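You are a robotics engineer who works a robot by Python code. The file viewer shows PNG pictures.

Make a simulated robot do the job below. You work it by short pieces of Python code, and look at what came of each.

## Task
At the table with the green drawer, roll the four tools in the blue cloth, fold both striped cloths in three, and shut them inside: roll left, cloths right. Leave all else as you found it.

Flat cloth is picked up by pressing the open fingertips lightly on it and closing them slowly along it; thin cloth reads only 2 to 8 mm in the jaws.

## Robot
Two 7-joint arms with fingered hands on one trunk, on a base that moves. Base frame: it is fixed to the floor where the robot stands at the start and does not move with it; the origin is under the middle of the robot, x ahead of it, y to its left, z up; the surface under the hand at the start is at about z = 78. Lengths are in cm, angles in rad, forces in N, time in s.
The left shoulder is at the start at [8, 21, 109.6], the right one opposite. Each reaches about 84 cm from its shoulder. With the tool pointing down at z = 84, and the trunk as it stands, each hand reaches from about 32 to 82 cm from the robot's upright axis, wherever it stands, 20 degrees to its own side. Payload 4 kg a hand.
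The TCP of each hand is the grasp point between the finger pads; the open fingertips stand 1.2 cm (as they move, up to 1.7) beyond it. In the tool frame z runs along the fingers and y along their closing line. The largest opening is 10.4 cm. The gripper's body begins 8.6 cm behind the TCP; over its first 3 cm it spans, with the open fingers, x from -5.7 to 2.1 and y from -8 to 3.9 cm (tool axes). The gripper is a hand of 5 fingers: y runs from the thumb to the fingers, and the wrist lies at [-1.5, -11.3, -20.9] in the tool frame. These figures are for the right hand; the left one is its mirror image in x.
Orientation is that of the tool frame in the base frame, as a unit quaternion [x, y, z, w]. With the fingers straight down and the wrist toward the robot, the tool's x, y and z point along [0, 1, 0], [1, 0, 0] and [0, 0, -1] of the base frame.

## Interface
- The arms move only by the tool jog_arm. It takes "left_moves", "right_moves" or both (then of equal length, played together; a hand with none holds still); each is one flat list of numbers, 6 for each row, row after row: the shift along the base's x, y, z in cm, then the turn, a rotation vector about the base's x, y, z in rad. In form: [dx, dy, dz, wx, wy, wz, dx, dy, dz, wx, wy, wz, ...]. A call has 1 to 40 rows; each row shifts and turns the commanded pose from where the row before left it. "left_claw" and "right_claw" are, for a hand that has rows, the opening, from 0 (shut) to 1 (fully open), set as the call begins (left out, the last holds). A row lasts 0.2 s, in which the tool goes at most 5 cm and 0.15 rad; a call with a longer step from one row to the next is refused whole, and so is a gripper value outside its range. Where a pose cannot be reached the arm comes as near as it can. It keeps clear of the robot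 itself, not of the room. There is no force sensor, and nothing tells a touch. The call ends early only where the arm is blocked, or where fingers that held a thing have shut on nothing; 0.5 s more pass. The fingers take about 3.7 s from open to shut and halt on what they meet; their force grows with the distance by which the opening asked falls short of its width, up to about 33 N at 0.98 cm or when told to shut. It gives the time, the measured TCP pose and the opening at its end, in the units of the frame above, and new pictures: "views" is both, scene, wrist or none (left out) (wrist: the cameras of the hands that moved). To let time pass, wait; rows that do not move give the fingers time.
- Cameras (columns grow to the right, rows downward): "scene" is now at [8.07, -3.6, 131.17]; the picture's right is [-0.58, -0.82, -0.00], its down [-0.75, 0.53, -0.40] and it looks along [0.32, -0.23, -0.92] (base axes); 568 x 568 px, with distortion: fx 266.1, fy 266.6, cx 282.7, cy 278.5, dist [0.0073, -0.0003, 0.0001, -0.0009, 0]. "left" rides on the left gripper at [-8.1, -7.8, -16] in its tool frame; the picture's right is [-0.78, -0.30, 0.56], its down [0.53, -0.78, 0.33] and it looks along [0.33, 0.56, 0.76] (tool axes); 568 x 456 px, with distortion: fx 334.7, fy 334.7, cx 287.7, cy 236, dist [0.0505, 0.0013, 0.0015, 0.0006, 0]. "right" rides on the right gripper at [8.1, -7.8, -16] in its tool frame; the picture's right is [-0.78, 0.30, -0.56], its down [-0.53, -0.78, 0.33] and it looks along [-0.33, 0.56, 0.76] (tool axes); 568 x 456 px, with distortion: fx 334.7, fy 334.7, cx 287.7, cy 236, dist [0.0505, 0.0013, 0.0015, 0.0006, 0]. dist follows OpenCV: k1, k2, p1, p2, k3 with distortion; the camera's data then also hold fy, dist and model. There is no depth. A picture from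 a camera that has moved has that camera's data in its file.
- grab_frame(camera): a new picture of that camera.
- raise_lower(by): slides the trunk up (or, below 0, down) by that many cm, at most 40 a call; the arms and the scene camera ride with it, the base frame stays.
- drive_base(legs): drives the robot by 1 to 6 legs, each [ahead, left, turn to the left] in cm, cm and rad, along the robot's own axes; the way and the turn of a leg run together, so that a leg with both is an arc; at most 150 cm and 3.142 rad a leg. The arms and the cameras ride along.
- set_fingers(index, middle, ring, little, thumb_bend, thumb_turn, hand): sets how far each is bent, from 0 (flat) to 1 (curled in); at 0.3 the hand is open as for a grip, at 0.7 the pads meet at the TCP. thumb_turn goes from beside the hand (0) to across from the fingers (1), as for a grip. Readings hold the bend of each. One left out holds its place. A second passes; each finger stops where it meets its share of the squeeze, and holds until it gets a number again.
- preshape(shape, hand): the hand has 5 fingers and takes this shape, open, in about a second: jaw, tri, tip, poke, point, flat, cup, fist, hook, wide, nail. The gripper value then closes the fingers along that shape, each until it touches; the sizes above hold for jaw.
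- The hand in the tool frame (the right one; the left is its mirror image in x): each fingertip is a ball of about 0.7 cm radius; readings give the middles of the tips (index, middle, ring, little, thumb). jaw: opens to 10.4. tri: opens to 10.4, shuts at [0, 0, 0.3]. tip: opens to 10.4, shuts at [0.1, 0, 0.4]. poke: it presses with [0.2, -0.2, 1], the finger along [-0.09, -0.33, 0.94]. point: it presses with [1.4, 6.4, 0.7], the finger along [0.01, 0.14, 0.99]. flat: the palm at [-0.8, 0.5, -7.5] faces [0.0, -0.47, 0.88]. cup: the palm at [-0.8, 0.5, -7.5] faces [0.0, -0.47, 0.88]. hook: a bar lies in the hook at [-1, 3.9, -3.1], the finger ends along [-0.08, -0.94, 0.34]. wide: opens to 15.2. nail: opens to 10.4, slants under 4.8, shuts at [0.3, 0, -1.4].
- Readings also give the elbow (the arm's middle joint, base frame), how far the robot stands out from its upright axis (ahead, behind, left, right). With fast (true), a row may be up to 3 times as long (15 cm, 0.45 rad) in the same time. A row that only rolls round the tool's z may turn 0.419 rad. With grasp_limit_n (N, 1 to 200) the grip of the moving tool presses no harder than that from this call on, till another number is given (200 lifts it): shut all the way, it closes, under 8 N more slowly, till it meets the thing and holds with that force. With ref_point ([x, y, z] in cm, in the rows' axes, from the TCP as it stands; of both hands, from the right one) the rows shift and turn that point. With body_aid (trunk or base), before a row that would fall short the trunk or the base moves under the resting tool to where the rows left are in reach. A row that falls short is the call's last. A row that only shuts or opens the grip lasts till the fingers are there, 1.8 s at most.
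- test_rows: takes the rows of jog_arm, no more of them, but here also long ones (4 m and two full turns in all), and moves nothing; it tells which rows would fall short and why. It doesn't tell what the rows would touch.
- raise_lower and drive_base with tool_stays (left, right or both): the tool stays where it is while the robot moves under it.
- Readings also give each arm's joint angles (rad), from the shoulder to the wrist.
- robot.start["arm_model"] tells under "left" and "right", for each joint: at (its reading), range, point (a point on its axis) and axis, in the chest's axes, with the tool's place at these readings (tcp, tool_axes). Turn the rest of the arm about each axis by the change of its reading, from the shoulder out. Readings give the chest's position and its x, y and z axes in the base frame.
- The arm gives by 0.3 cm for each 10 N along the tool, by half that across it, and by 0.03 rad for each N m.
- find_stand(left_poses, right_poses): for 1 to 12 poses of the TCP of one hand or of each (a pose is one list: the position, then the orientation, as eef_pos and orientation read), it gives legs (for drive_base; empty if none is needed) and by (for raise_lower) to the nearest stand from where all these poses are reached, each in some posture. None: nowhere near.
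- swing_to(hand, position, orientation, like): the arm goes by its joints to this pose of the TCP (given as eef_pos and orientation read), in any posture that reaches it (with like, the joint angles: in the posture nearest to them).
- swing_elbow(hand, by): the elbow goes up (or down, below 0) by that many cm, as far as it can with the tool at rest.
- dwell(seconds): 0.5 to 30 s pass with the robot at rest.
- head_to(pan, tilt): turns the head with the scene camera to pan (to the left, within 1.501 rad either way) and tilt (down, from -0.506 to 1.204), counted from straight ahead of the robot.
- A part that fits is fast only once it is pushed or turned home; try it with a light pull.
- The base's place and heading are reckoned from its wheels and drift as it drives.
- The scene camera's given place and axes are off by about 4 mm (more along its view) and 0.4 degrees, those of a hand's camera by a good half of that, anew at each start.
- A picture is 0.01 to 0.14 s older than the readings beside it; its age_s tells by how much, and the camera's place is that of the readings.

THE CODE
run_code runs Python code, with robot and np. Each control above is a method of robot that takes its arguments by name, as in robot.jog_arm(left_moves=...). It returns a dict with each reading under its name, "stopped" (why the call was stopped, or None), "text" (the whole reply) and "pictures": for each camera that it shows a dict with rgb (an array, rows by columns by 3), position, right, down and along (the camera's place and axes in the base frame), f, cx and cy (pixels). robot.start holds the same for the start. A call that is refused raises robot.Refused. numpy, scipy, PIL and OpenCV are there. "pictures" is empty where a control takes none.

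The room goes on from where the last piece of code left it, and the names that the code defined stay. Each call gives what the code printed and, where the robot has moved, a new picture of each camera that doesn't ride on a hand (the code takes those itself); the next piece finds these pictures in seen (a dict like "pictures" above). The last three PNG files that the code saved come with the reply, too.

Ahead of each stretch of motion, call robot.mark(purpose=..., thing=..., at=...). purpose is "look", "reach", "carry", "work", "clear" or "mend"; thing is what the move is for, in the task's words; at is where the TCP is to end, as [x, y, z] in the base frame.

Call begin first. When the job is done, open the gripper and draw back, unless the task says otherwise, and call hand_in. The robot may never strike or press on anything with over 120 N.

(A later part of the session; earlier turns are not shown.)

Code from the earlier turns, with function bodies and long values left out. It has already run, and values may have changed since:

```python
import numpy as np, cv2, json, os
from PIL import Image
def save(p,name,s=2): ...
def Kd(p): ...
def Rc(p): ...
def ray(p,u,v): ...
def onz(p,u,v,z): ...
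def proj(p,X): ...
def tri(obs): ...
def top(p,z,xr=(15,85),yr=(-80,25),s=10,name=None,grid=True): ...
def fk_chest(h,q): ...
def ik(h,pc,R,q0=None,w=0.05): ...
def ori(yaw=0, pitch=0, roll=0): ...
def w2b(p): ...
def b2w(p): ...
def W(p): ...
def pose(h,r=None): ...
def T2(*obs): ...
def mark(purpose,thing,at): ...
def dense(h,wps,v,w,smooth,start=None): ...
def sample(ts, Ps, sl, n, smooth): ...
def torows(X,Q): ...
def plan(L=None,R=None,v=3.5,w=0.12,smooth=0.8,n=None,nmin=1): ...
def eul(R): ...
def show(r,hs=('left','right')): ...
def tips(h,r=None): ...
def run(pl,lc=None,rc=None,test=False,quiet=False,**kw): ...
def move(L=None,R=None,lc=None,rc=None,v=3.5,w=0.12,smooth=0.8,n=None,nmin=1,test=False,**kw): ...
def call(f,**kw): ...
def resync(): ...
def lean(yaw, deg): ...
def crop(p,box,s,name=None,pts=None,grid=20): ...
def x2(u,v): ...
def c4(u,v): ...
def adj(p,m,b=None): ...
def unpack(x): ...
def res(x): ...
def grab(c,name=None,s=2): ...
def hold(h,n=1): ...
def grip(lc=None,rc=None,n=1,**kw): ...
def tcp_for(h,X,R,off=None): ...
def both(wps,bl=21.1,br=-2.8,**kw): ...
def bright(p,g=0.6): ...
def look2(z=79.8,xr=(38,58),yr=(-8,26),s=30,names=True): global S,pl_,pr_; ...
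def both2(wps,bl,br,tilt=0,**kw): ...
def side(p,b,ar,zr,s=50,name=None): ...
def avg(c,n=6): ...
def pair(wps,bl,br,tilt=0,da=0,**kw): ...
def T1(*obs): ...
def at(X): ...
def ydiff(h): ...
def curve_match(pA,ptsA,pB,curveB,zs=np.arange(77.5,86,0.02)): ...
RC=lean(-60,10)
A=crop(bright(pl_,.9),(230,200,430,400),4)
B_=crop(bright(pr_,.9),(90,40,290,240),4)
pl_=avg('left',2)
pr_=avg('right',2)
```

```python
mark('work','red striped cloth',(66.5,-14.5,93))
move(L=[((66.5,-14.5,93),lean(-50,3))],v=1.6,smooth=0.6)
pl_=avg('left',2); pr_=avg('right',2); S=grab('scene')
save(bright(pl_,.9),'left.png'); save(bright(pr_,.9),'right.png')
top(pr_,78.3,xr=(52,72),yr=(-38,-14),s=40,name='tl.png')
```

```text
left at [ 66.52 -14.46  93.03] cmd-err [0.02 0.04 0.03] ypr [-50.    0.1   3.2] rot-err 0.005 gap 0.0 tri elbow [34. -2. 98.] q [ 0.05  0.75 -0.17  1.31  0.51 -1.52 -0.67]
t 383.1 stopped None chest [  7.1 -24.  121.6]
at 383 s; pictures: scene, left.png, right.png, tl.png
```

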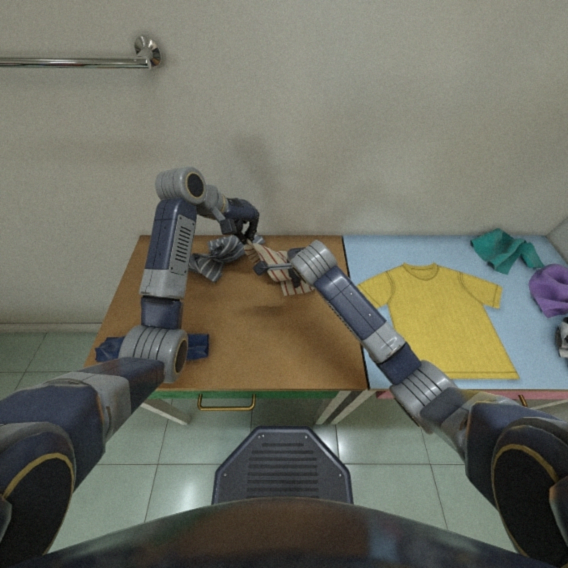

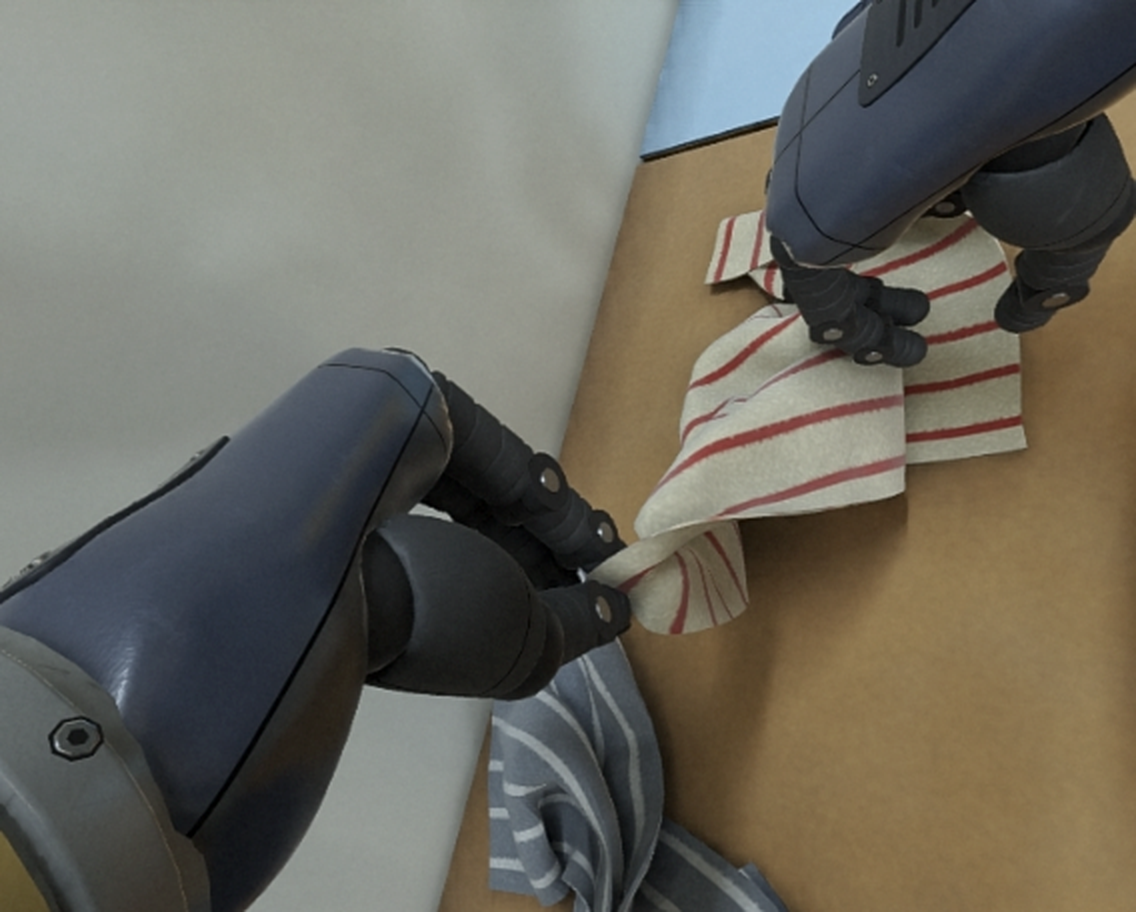

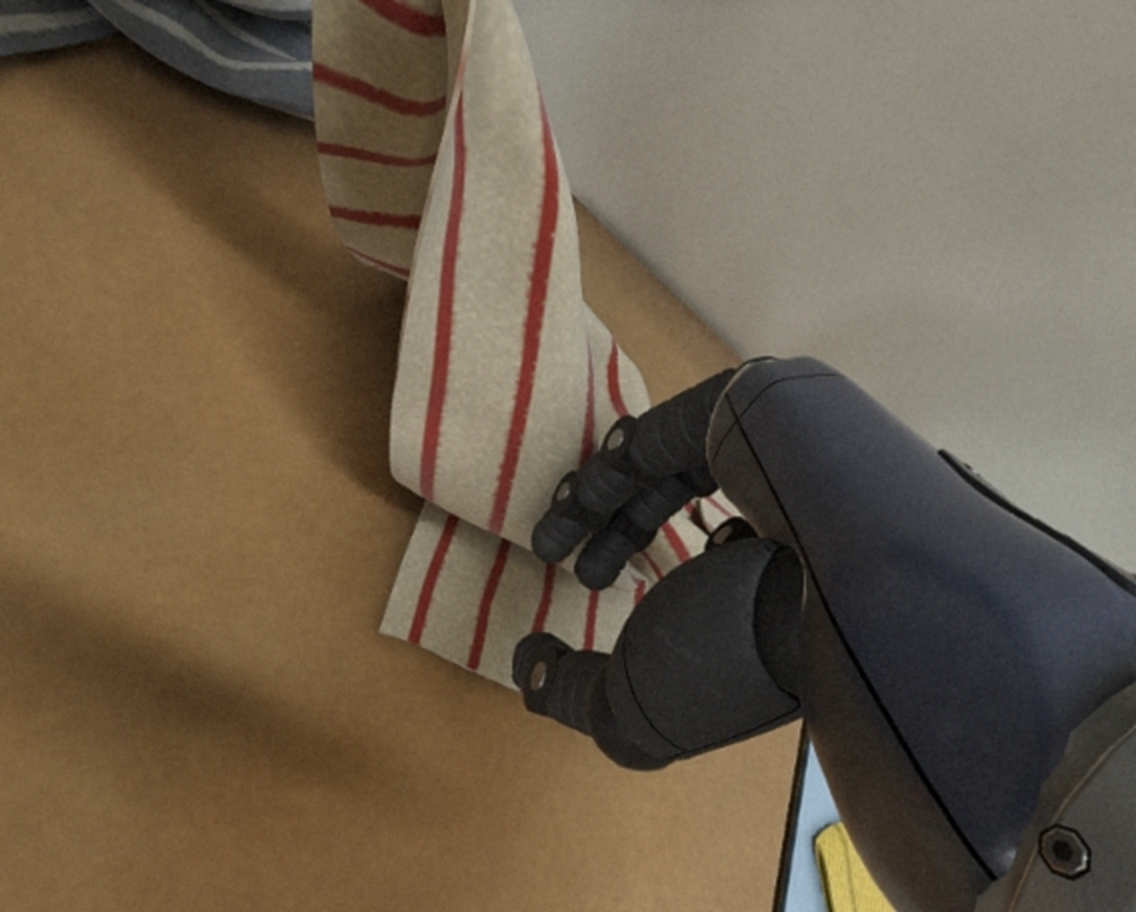

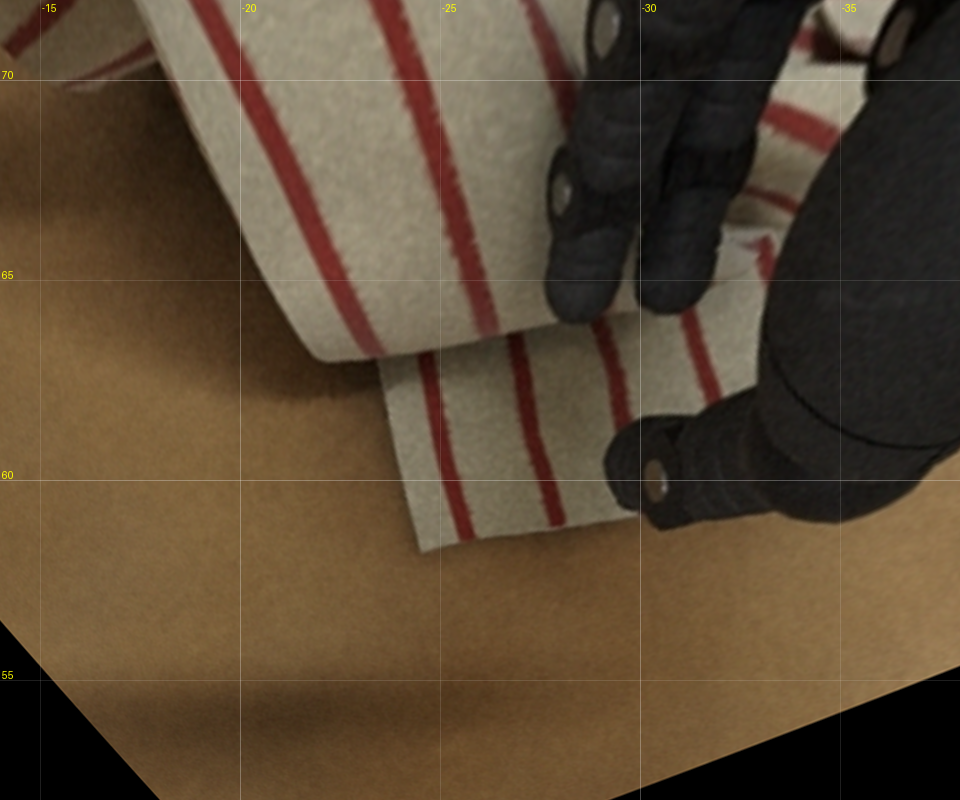

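```python
mark('reach','red striped cloth',(60.3,-25.5,78.9))
Ra=ori(-5,1,0)
move(R=[((60.0,-25.6,81.3),Ra),((60.35,-25.5,78.85),Ra,0.9)],rc=1.6,v=1.4,smooth=0.5)
pr_=grab('right'); A=crop(bright(pr_,.8),(150,200,370,420),4)
print(tips('right'))
grip(rc=0,n=7,grasp_limit_n=6)
print(ydiff('right'))
pr_=grab('right'); B_=crop(bright(pr_,.8),(150,200,370,420),4)
Image.fromarray(np.hstack([np.array(A),np.array(B_)])).save('c2.png')
```

```text
right at [ 60.39 -25.38  79.3 ] cmd-err [0.04 0.12 0.45] ypr [-4.8  1.1 -0.2] rot-err 0.005 gap 1.66 tri elbow [ 28. -47.  95.] q [ 0.03  0.5  -0.83  1.35 -0.15 -1.26  0.91]
t 385.0 stopped None chest [  6.9 -24.  121.7]
[[ 61.95 -24.65  79.04]
 [ 61.78 -26.35  79.01]
 [ 59.33 -27.81  84.9 ]
 [ 59.18 -28.99  85.46]
 [ 58.78 -25.36  78.86]]
right at [ 60.4  -25.33  79.3 ] cmd-err [0.05 0.17 0.45] ypr [-4.8  1.2 -0.1] rot-err 0.005 gap 0.0 tri elbow [ 28. -47.  95.] q [ 0.03  0.5  -0.83  1.35 -0.15 -1.26  0.91]
t 387.5 stopped None chest [  6.9 -24.  121.6]
0.78
at 388 s; pictures: scene, c2.png
```

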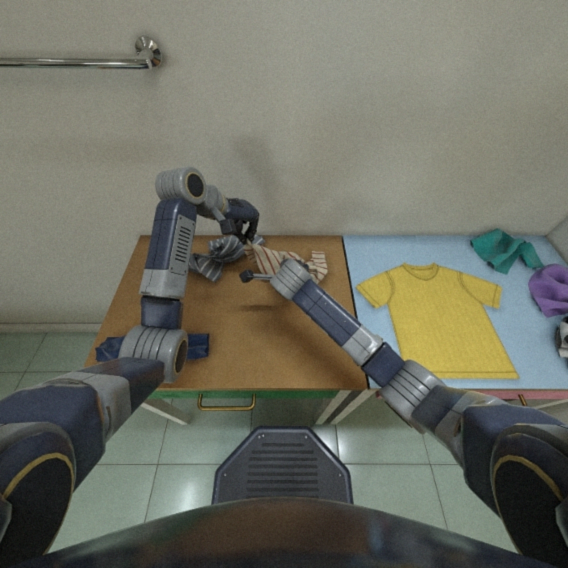

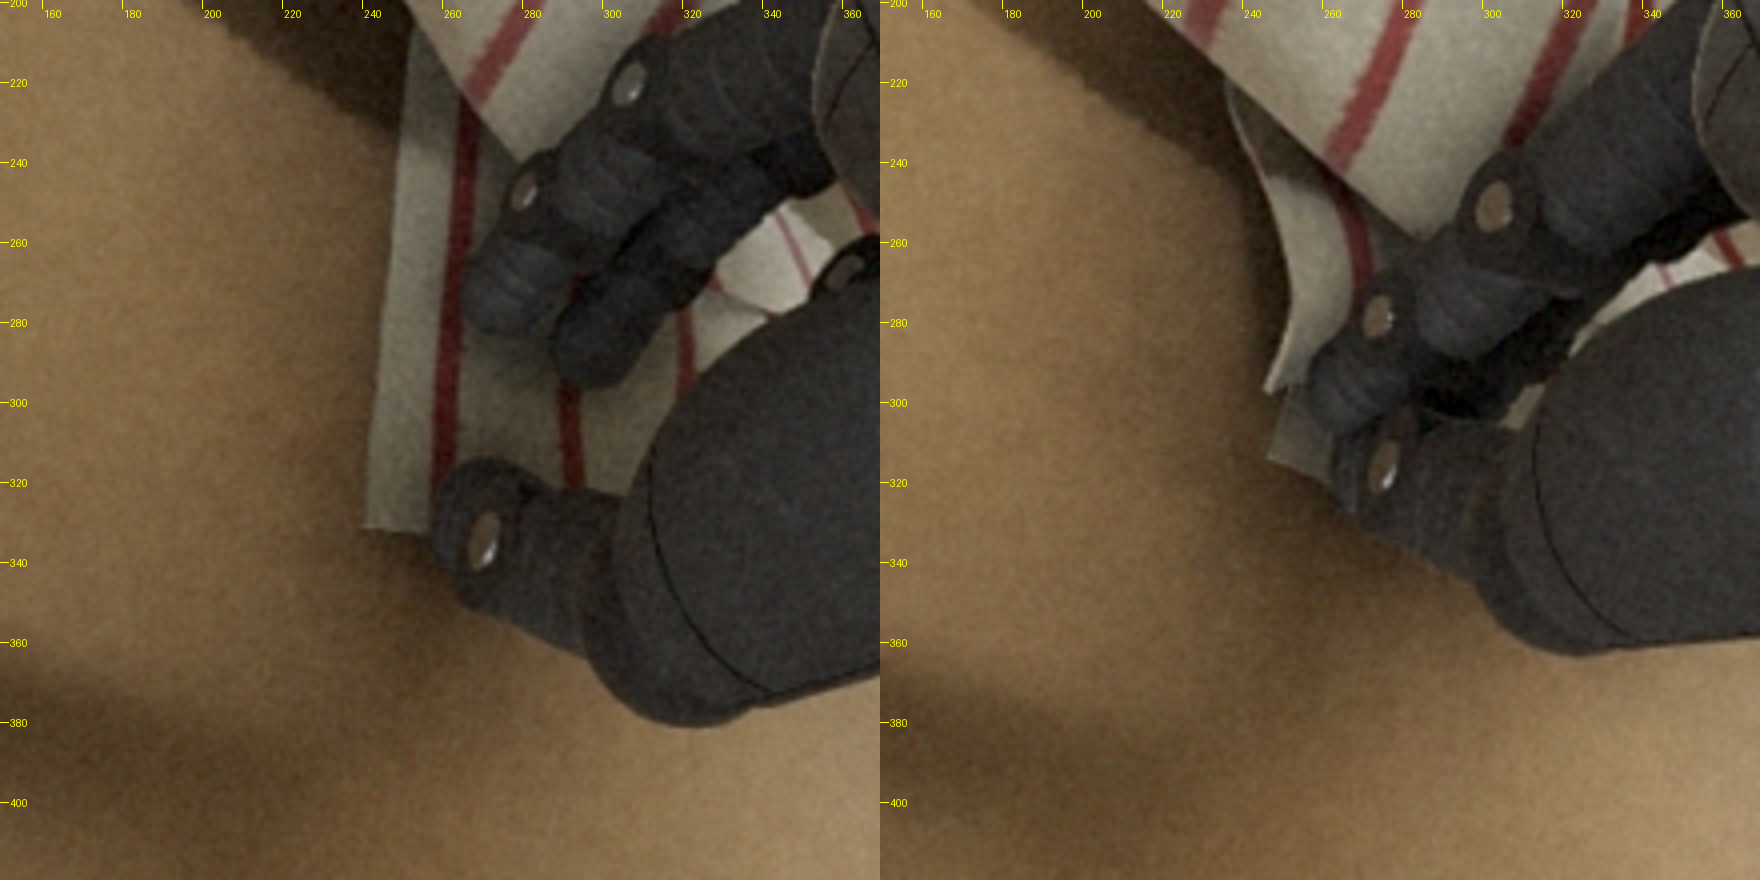

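```python
mark('work','red striped cloth',(59.5,-28,84))
move(R=[((60.3,-25.8,81),Ra,0.7),((59.5,-28,84),ori(2,1,2))],v=1.2,smooth=0.5)
print(ydiff('right'))
pl_=avg('left',2); pr_=avg('right',2); S=grab('scene')
save(bright(pl_,.9),'left.png'); save(bright(pr_,.9),'right.png')
```

```text
right at [ 59.61 -27.88  84.05] cmd-err [0.11 0.12 0.05] ypr [2. 1. 2.] rot-err 0.001 gap 0.0 tri elbow [ 26. -49.  94.] q [ 0.2   0.47 -0.84  1.56 -0.02 -1.32  0.66]
t 389.4 stopped None chest [  7.  -24.  121.6]
0.9
at 390 s; pictures: scene, left.png, right.png
```

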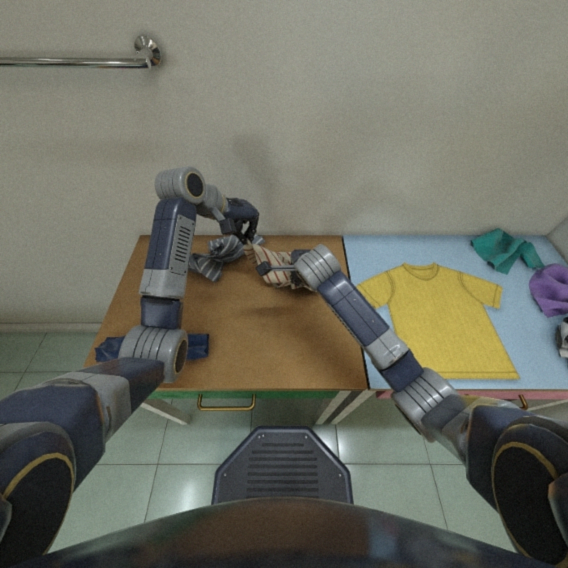

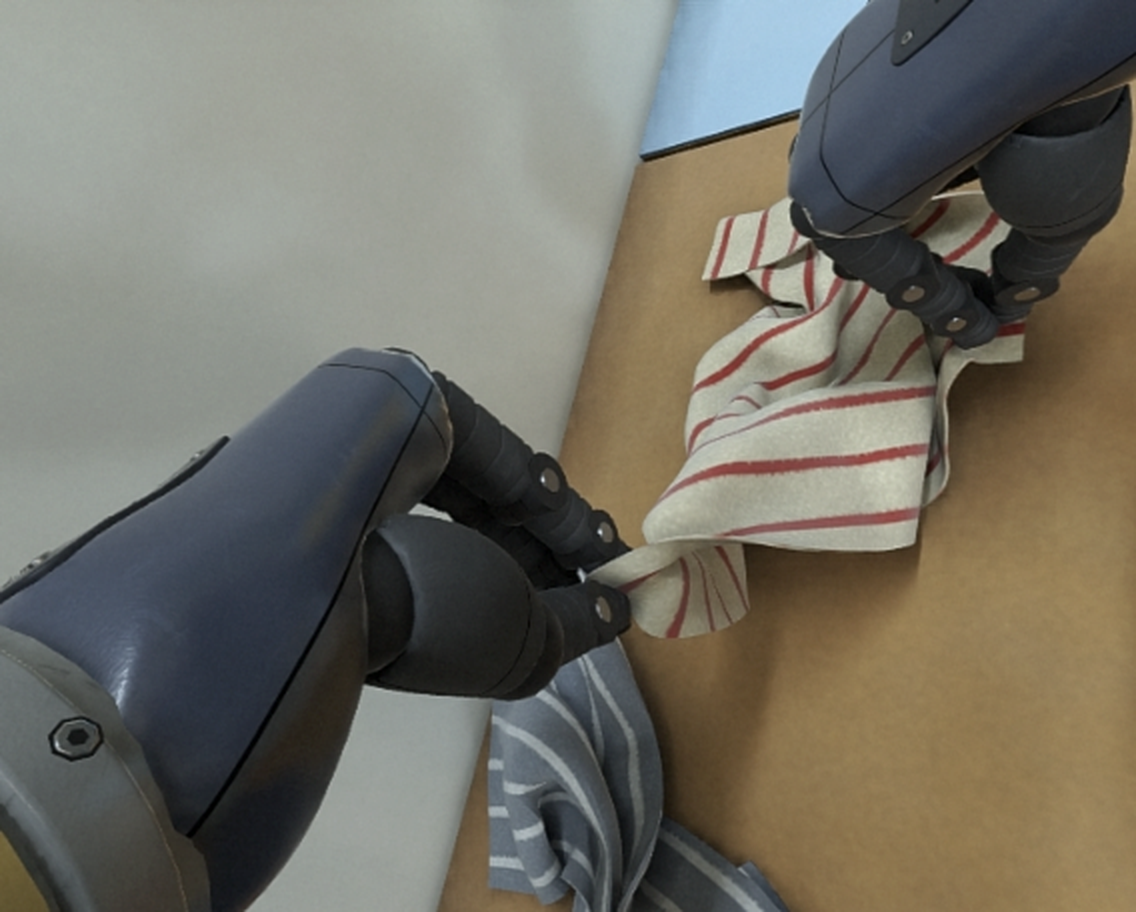

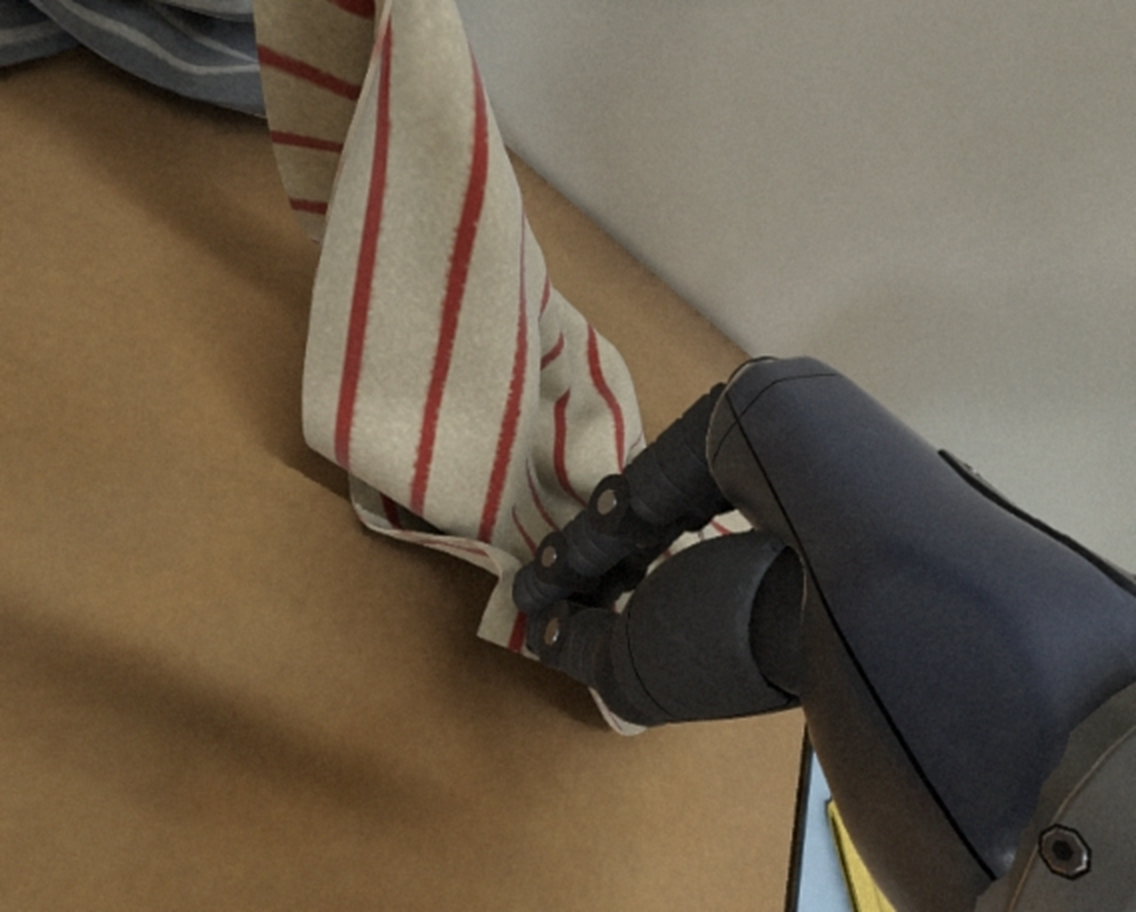

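```python
Lw=[((63,-14,99),ori(-35,12,-3)),((59,-14,108),ori(-15,35,-6))]
Rw=[((59,-33,94),ori(8,12,4)),((59,-37,108),ori(15,35,6))]
move(L=Lw,R=Rw,v=2.5,test=True)
```

```text
12 rows: every row is in reach
left fingertips at the last pose, as now bent (base frame): [[50.6, -34.1, 108.0], [51.2, -32.3, 107.5], [49.1, -28.2, 112.9], [49.5, -27.0, 113.1], [50.4, -33.0, 107.4]]
right fingertips at the last pose, as now bent (base frame): [[43.2, -53.8, 107.8], [43.5, -55.6, 107.7], [38.7, -57.4, 112.8], [38.3, -58.6, 113.1], [42.6, -54.7, 107.3]]
at 390 s; pictures: scene
```

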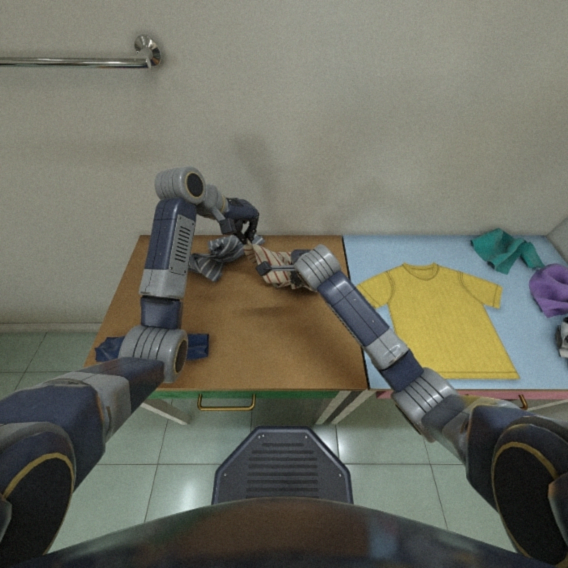

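```python
mark('work','red striped cloth',(59,-14,108))
move(L=Lw,R=Rw,v=2.2,w=0.09)
print(ydiff('left'),ydiff('right'))
pl_=avg('left',2); pr_=avg('right',2); S=avg('scene',3)
save(bright(pl_,.9),'left.png'); save(bright(pr_,.9),'right.png')
crop(bright(S,.8),(190,140,400,330),5,'c1.png')
```

```text
left at [ 58.94 -14.   108.05] cmd-err [-0.06 -0.    0.05] ypr [-14.9  35.1  -6.1] rot-err 0.003 gap 0.0 tri elbow [23. -4. 93.] q [-0.07  0.36 -0.06  2.17  0.18 -1.28  0.03]
right at [ 59.09 -36.93 108.04] cmd-err [0.09 0.07 0.04] ypr [15. 35.  6.] rot-err 0.001 gap 0.0 tri elbow [ 23. -52.  94.] q [ 0.58  0.44 -0.68  2.17  0.34 -1.22  0.18]
t 393.3 stopped None chest [  7.  -24.1 121.6]
0.62 0.79
at 394 s; pictures: scene, left.png, right.png, c1.png
```

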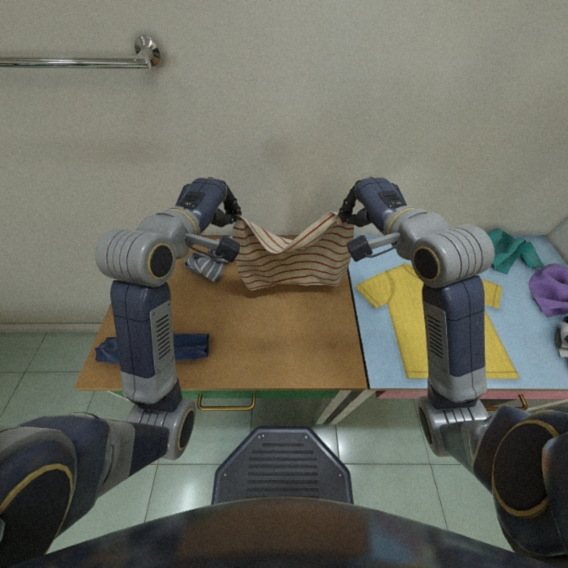

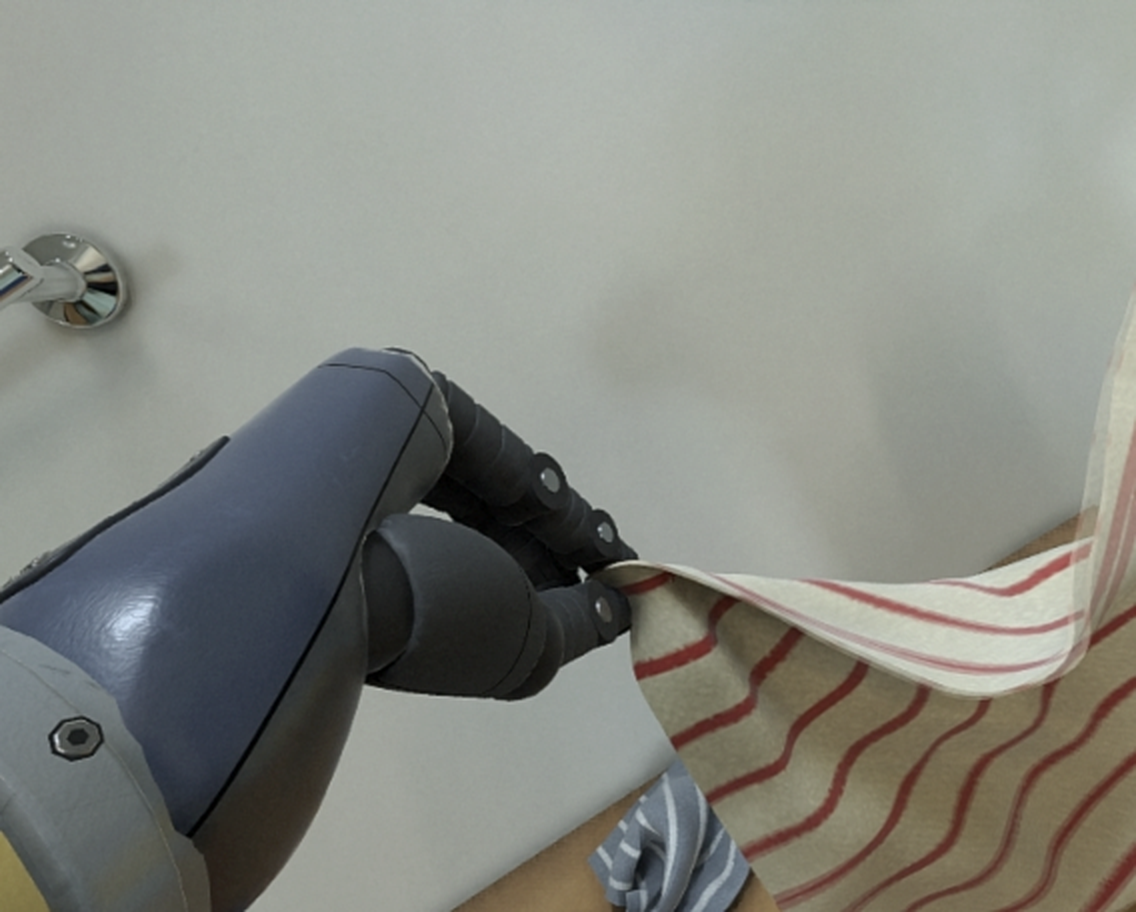

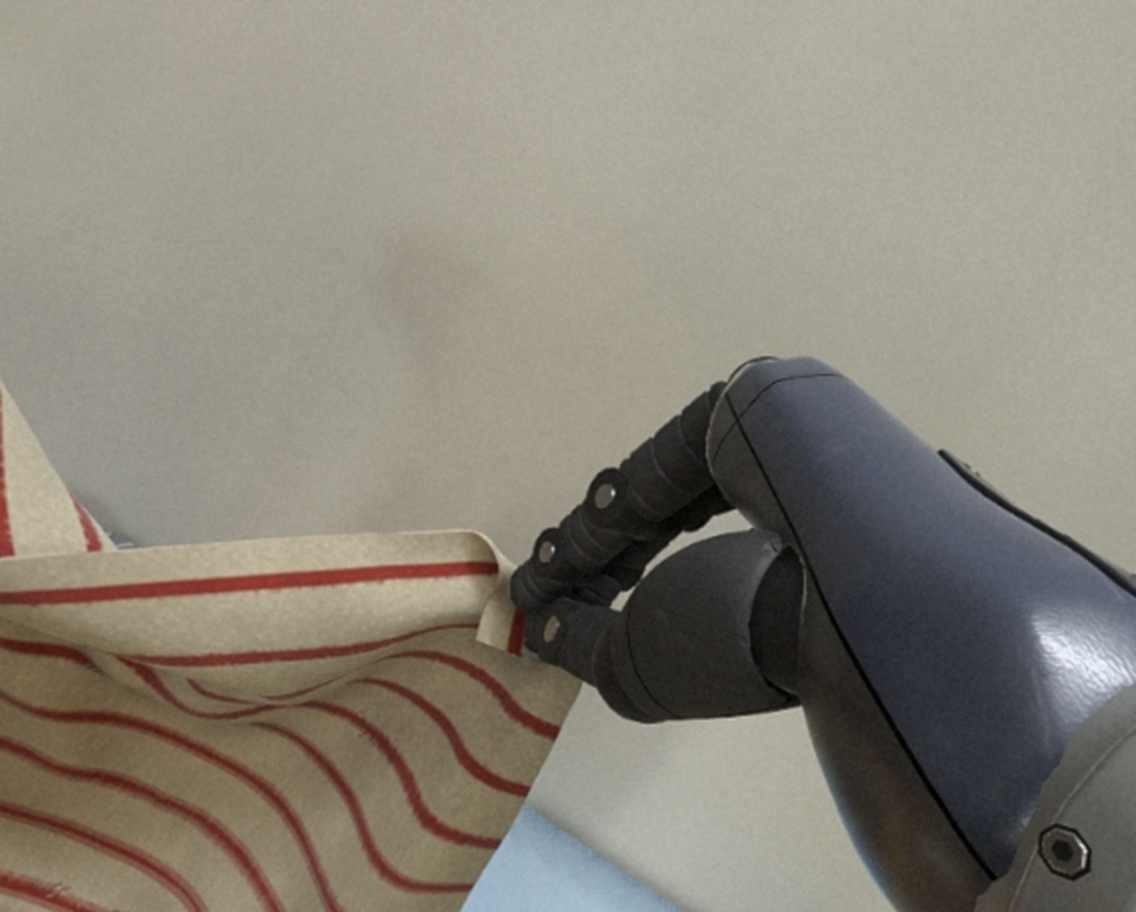

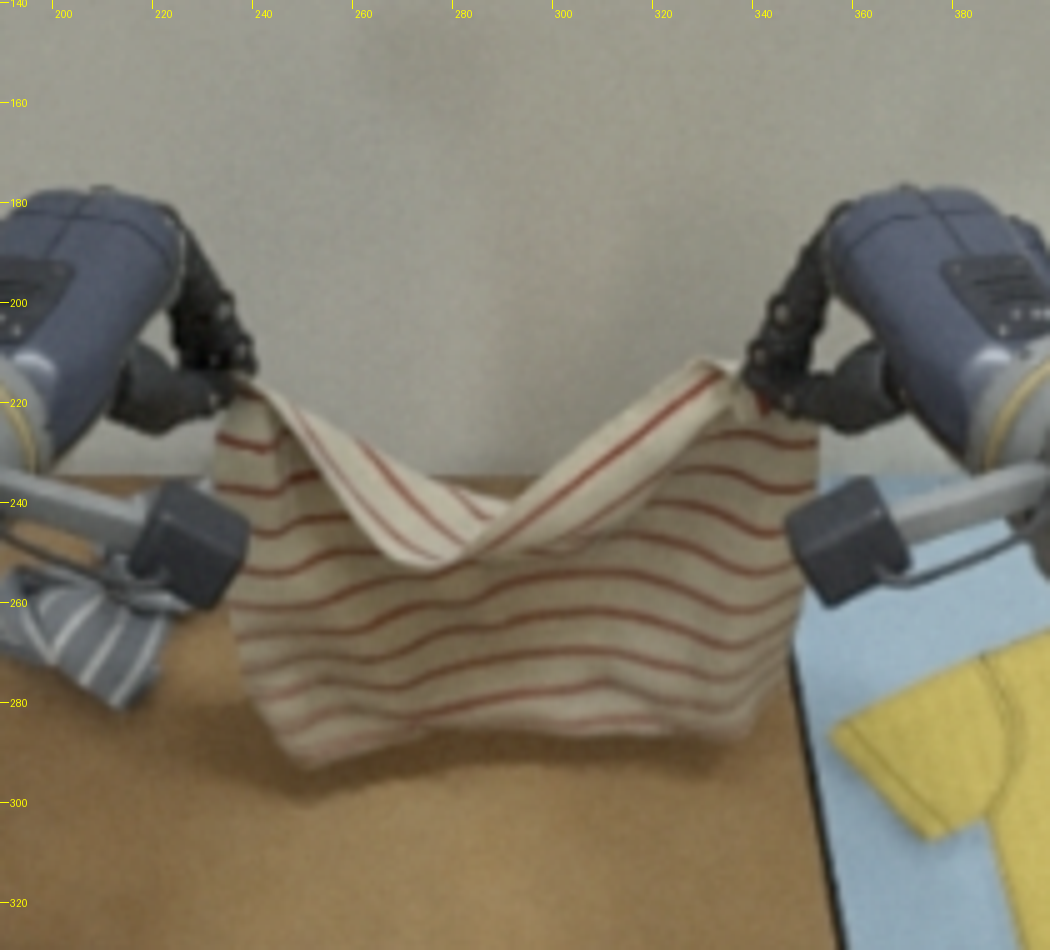

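```python
move(L=[((60,-11.3,108.5),ori(-12,35,-6))],R=[((60,-38.5,108.5),ori(12,35,6))],v=1.0,smooth=0.6)
call('dwell',seconds=1.0)
print(ydiff('left'),ydiff('right'))
pl_=grab('left'); pr_=grab('right'); S=avg('scene',3)
save(bright(pl_,.9),'left.png'); save(bright(pr_,.9),'right.png')
crop(bright(S,.8),(190,140,400,330),5,'c1.png')
```

```text
left at [ 59.93 -11.24 108.51] cmd-err [-0.07  0.06  0.01] ypr [-12.   34.8  -6.1] rot-err 0.003 gap 0.0 tri elbow [24. -3. 93.] q [-0.02  0.39 -0.02  2.16  0.2  -1.3   0.  ]
right at [ 60.05 -38.34 108.53] cmd-err [0.05 0.16 0.03] ypr [12.1 34.8  6.2] rot-err 0.005 gap 0.0 tri elbow [ 24. -53.  94.] q [ 0.58  0.48 -0.65  2.15  0.32 -1.24  0.22]
t 396.4 stopped None chest [  7.  -24.1 121.6]
0.62 0.78
at 398 s; pictures: scene, left.png, right.png, c1.png
```

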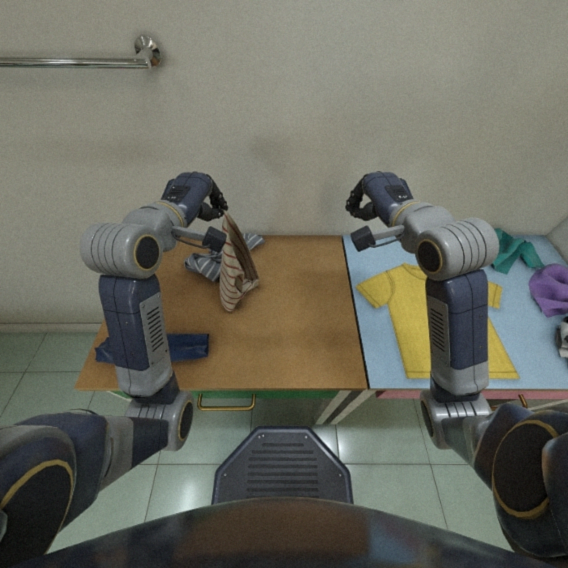

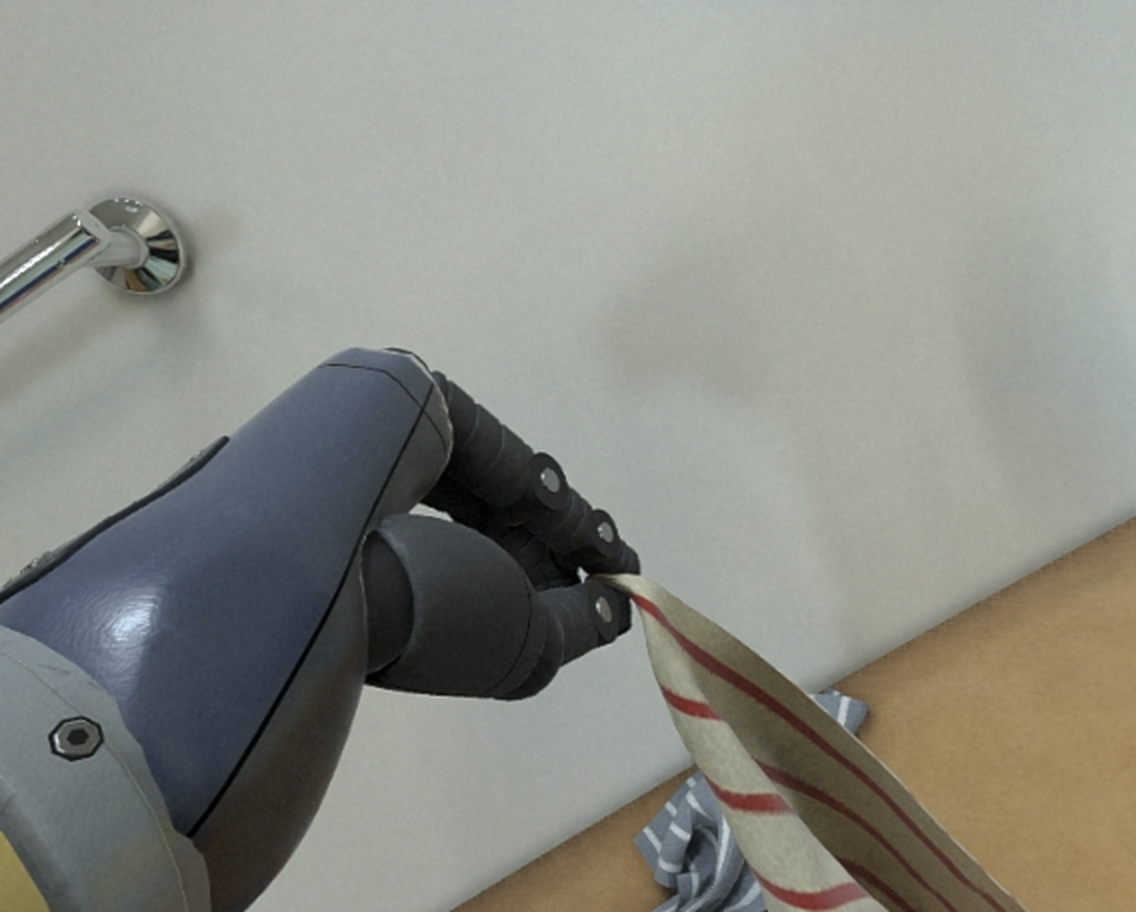

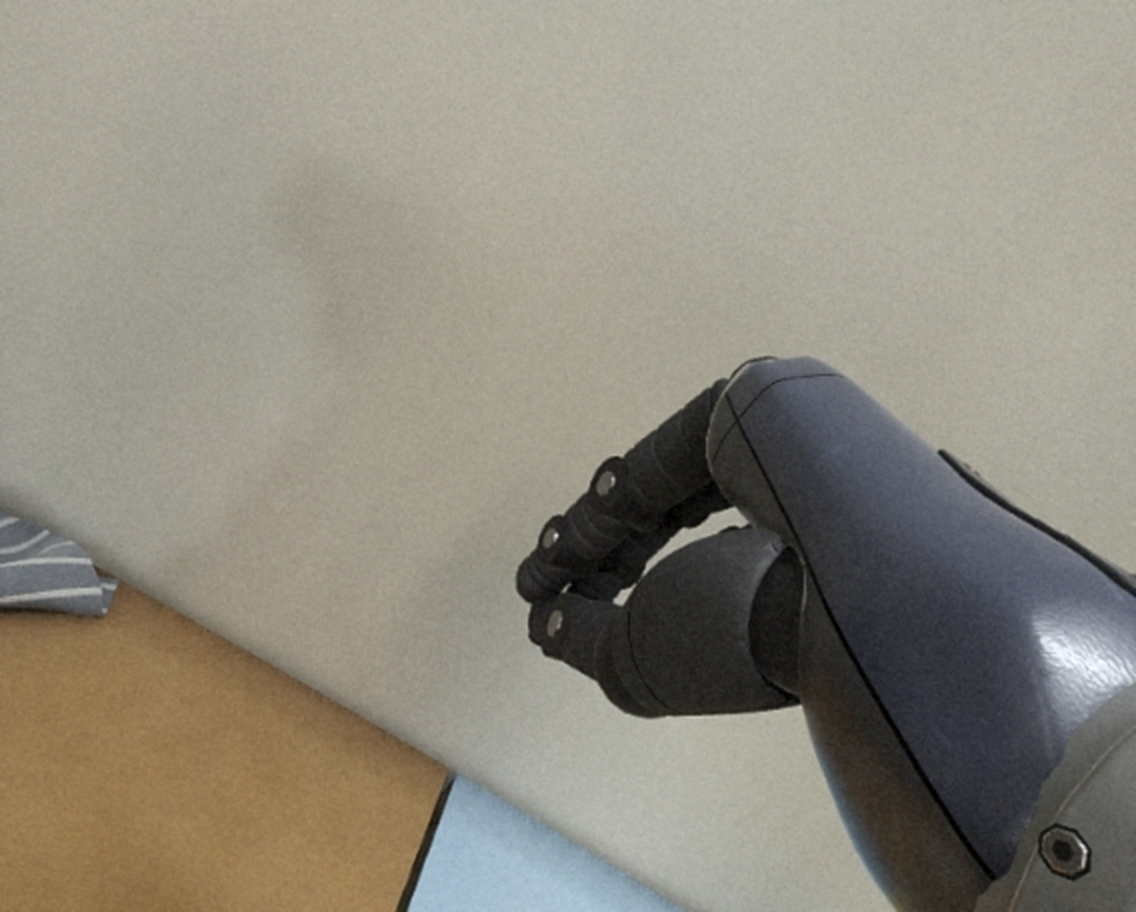

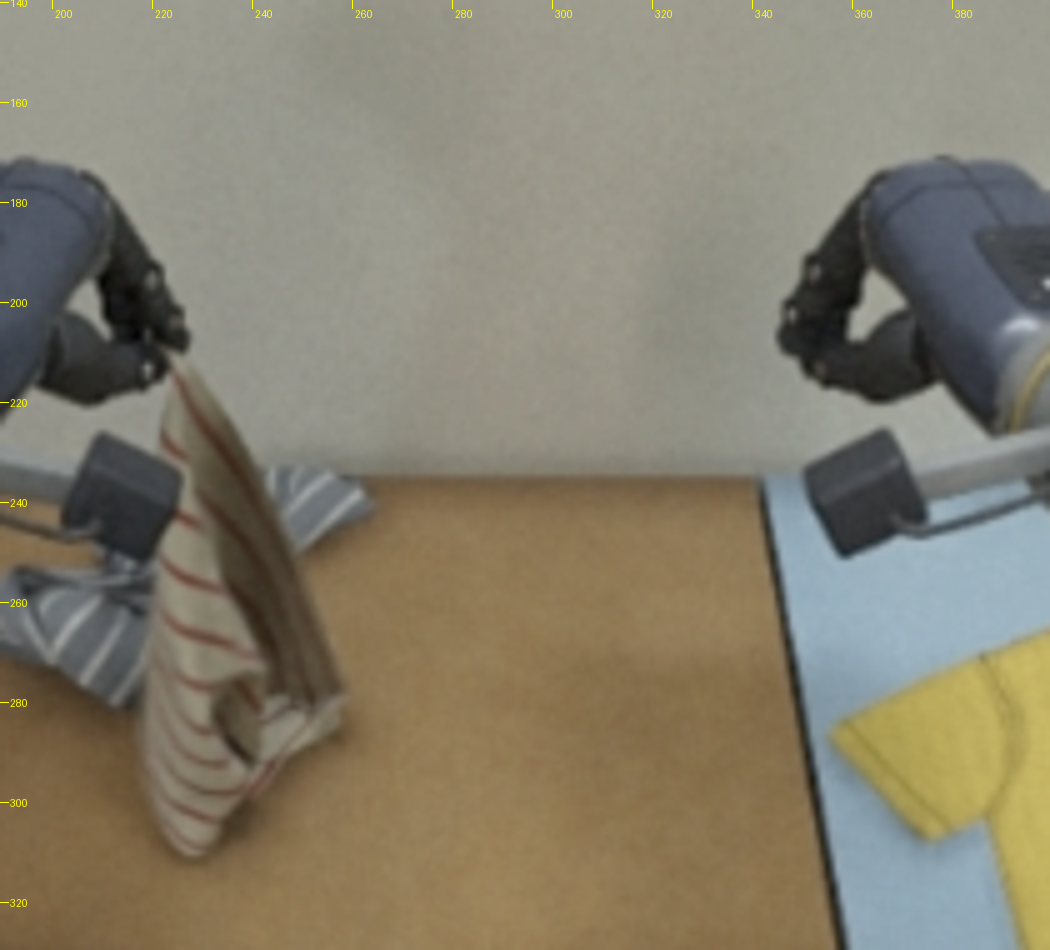

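```python
mark('mend','red striped cloth',(58,-30,88))
move(R=[((57,-31,88),ori(22,8,8))],rc=2.4,v=3.0)
pl_=grab('left'); pr_=avg('right',3); S=avg('scene',6)
save(bright(pr_,.8),'right.png')
crop(bright(S,.8),(200,190,300,320),8,'c1.png',grid=10)
```

```text
right at [ 57.02 -30.87  87.99] cmd-err [ 0.02  0.13 -0.01] ypr [21.6  7.9  8. ] rot-err 0.007 gap 2.5 tri elbow [ 21. -50.  93.] q [ 0.51  0.31 -0.81  1.79  0.35 -1.21  0.06]
t 400.9 stopped None chest [  7.  -24.  121.6]
at 401 s; pictures: scene, right.png, c1.png
```

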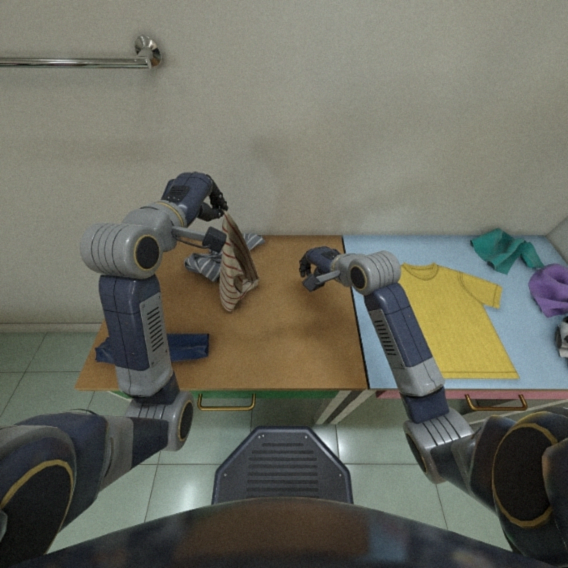

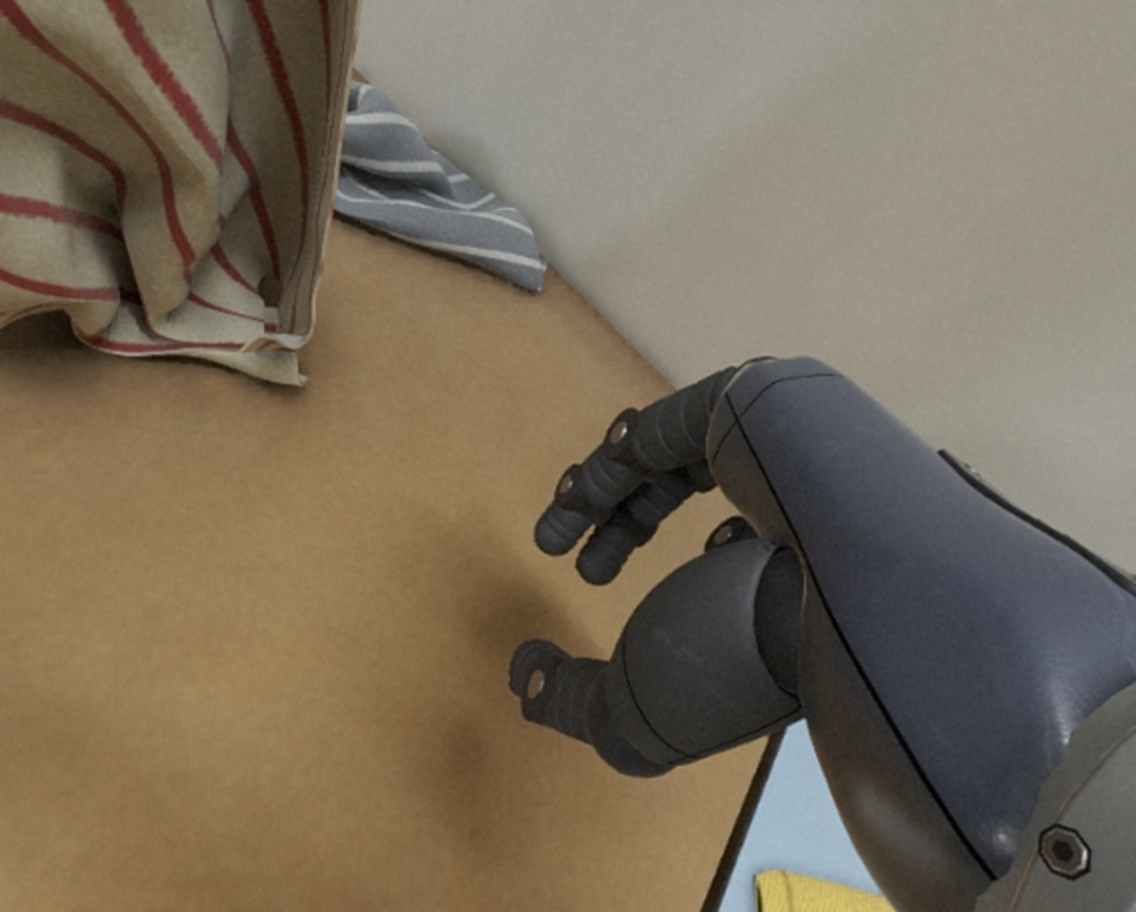

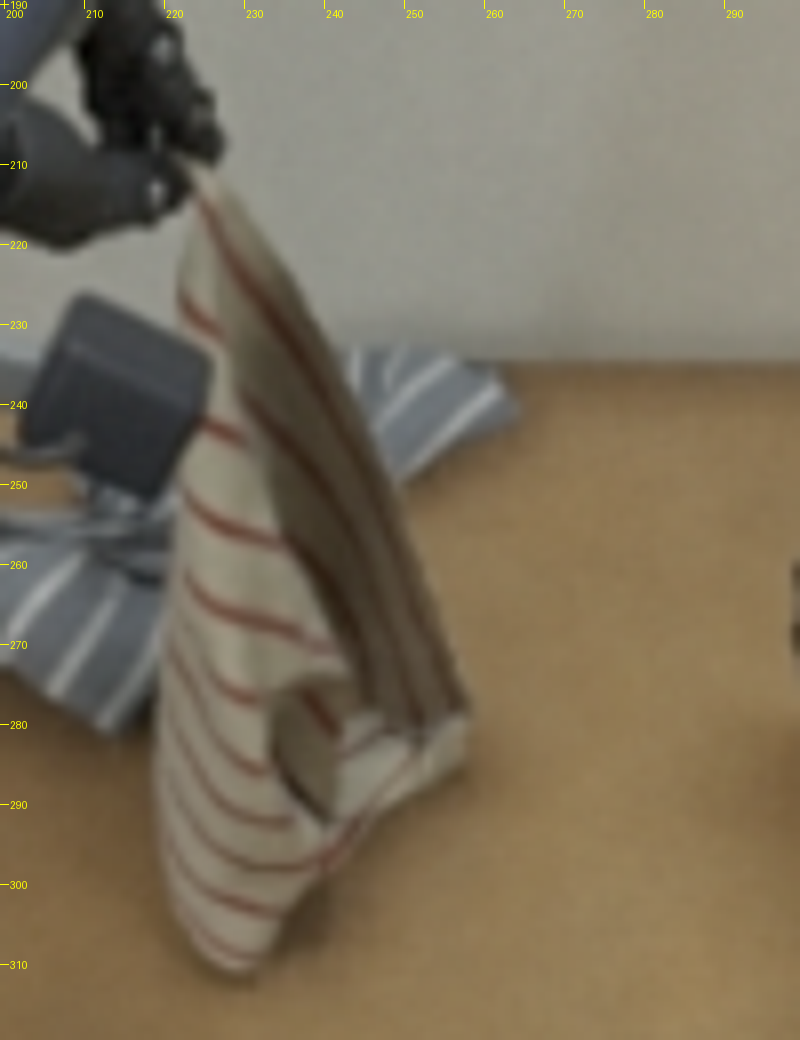

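```python
pr_=avg('right',8); RED_R2=pr_; RED_S2=S
crop(bright(pr_,.7),(70,100,190,210),9,'c2.png',grid=10)
crop(bright(S,.7),(228,262,270,305),20,'c1.png',grid=5)
print(T1((S,258,278.5),(pr_,*x2(313,340))), T1((S,257.7,285),(pr_,*x2(304,387))))
```

```text
(array([ 61.31, -17.22,  82.39]), [[0.0, -0.2], [-0.5, 0.3]]) (array([ 62.21, -16.74,  77.96]), [[-0.0, -0.6], [-1.4, 1.3]])
at 401 s; pictures: c2.png, c1.png
```

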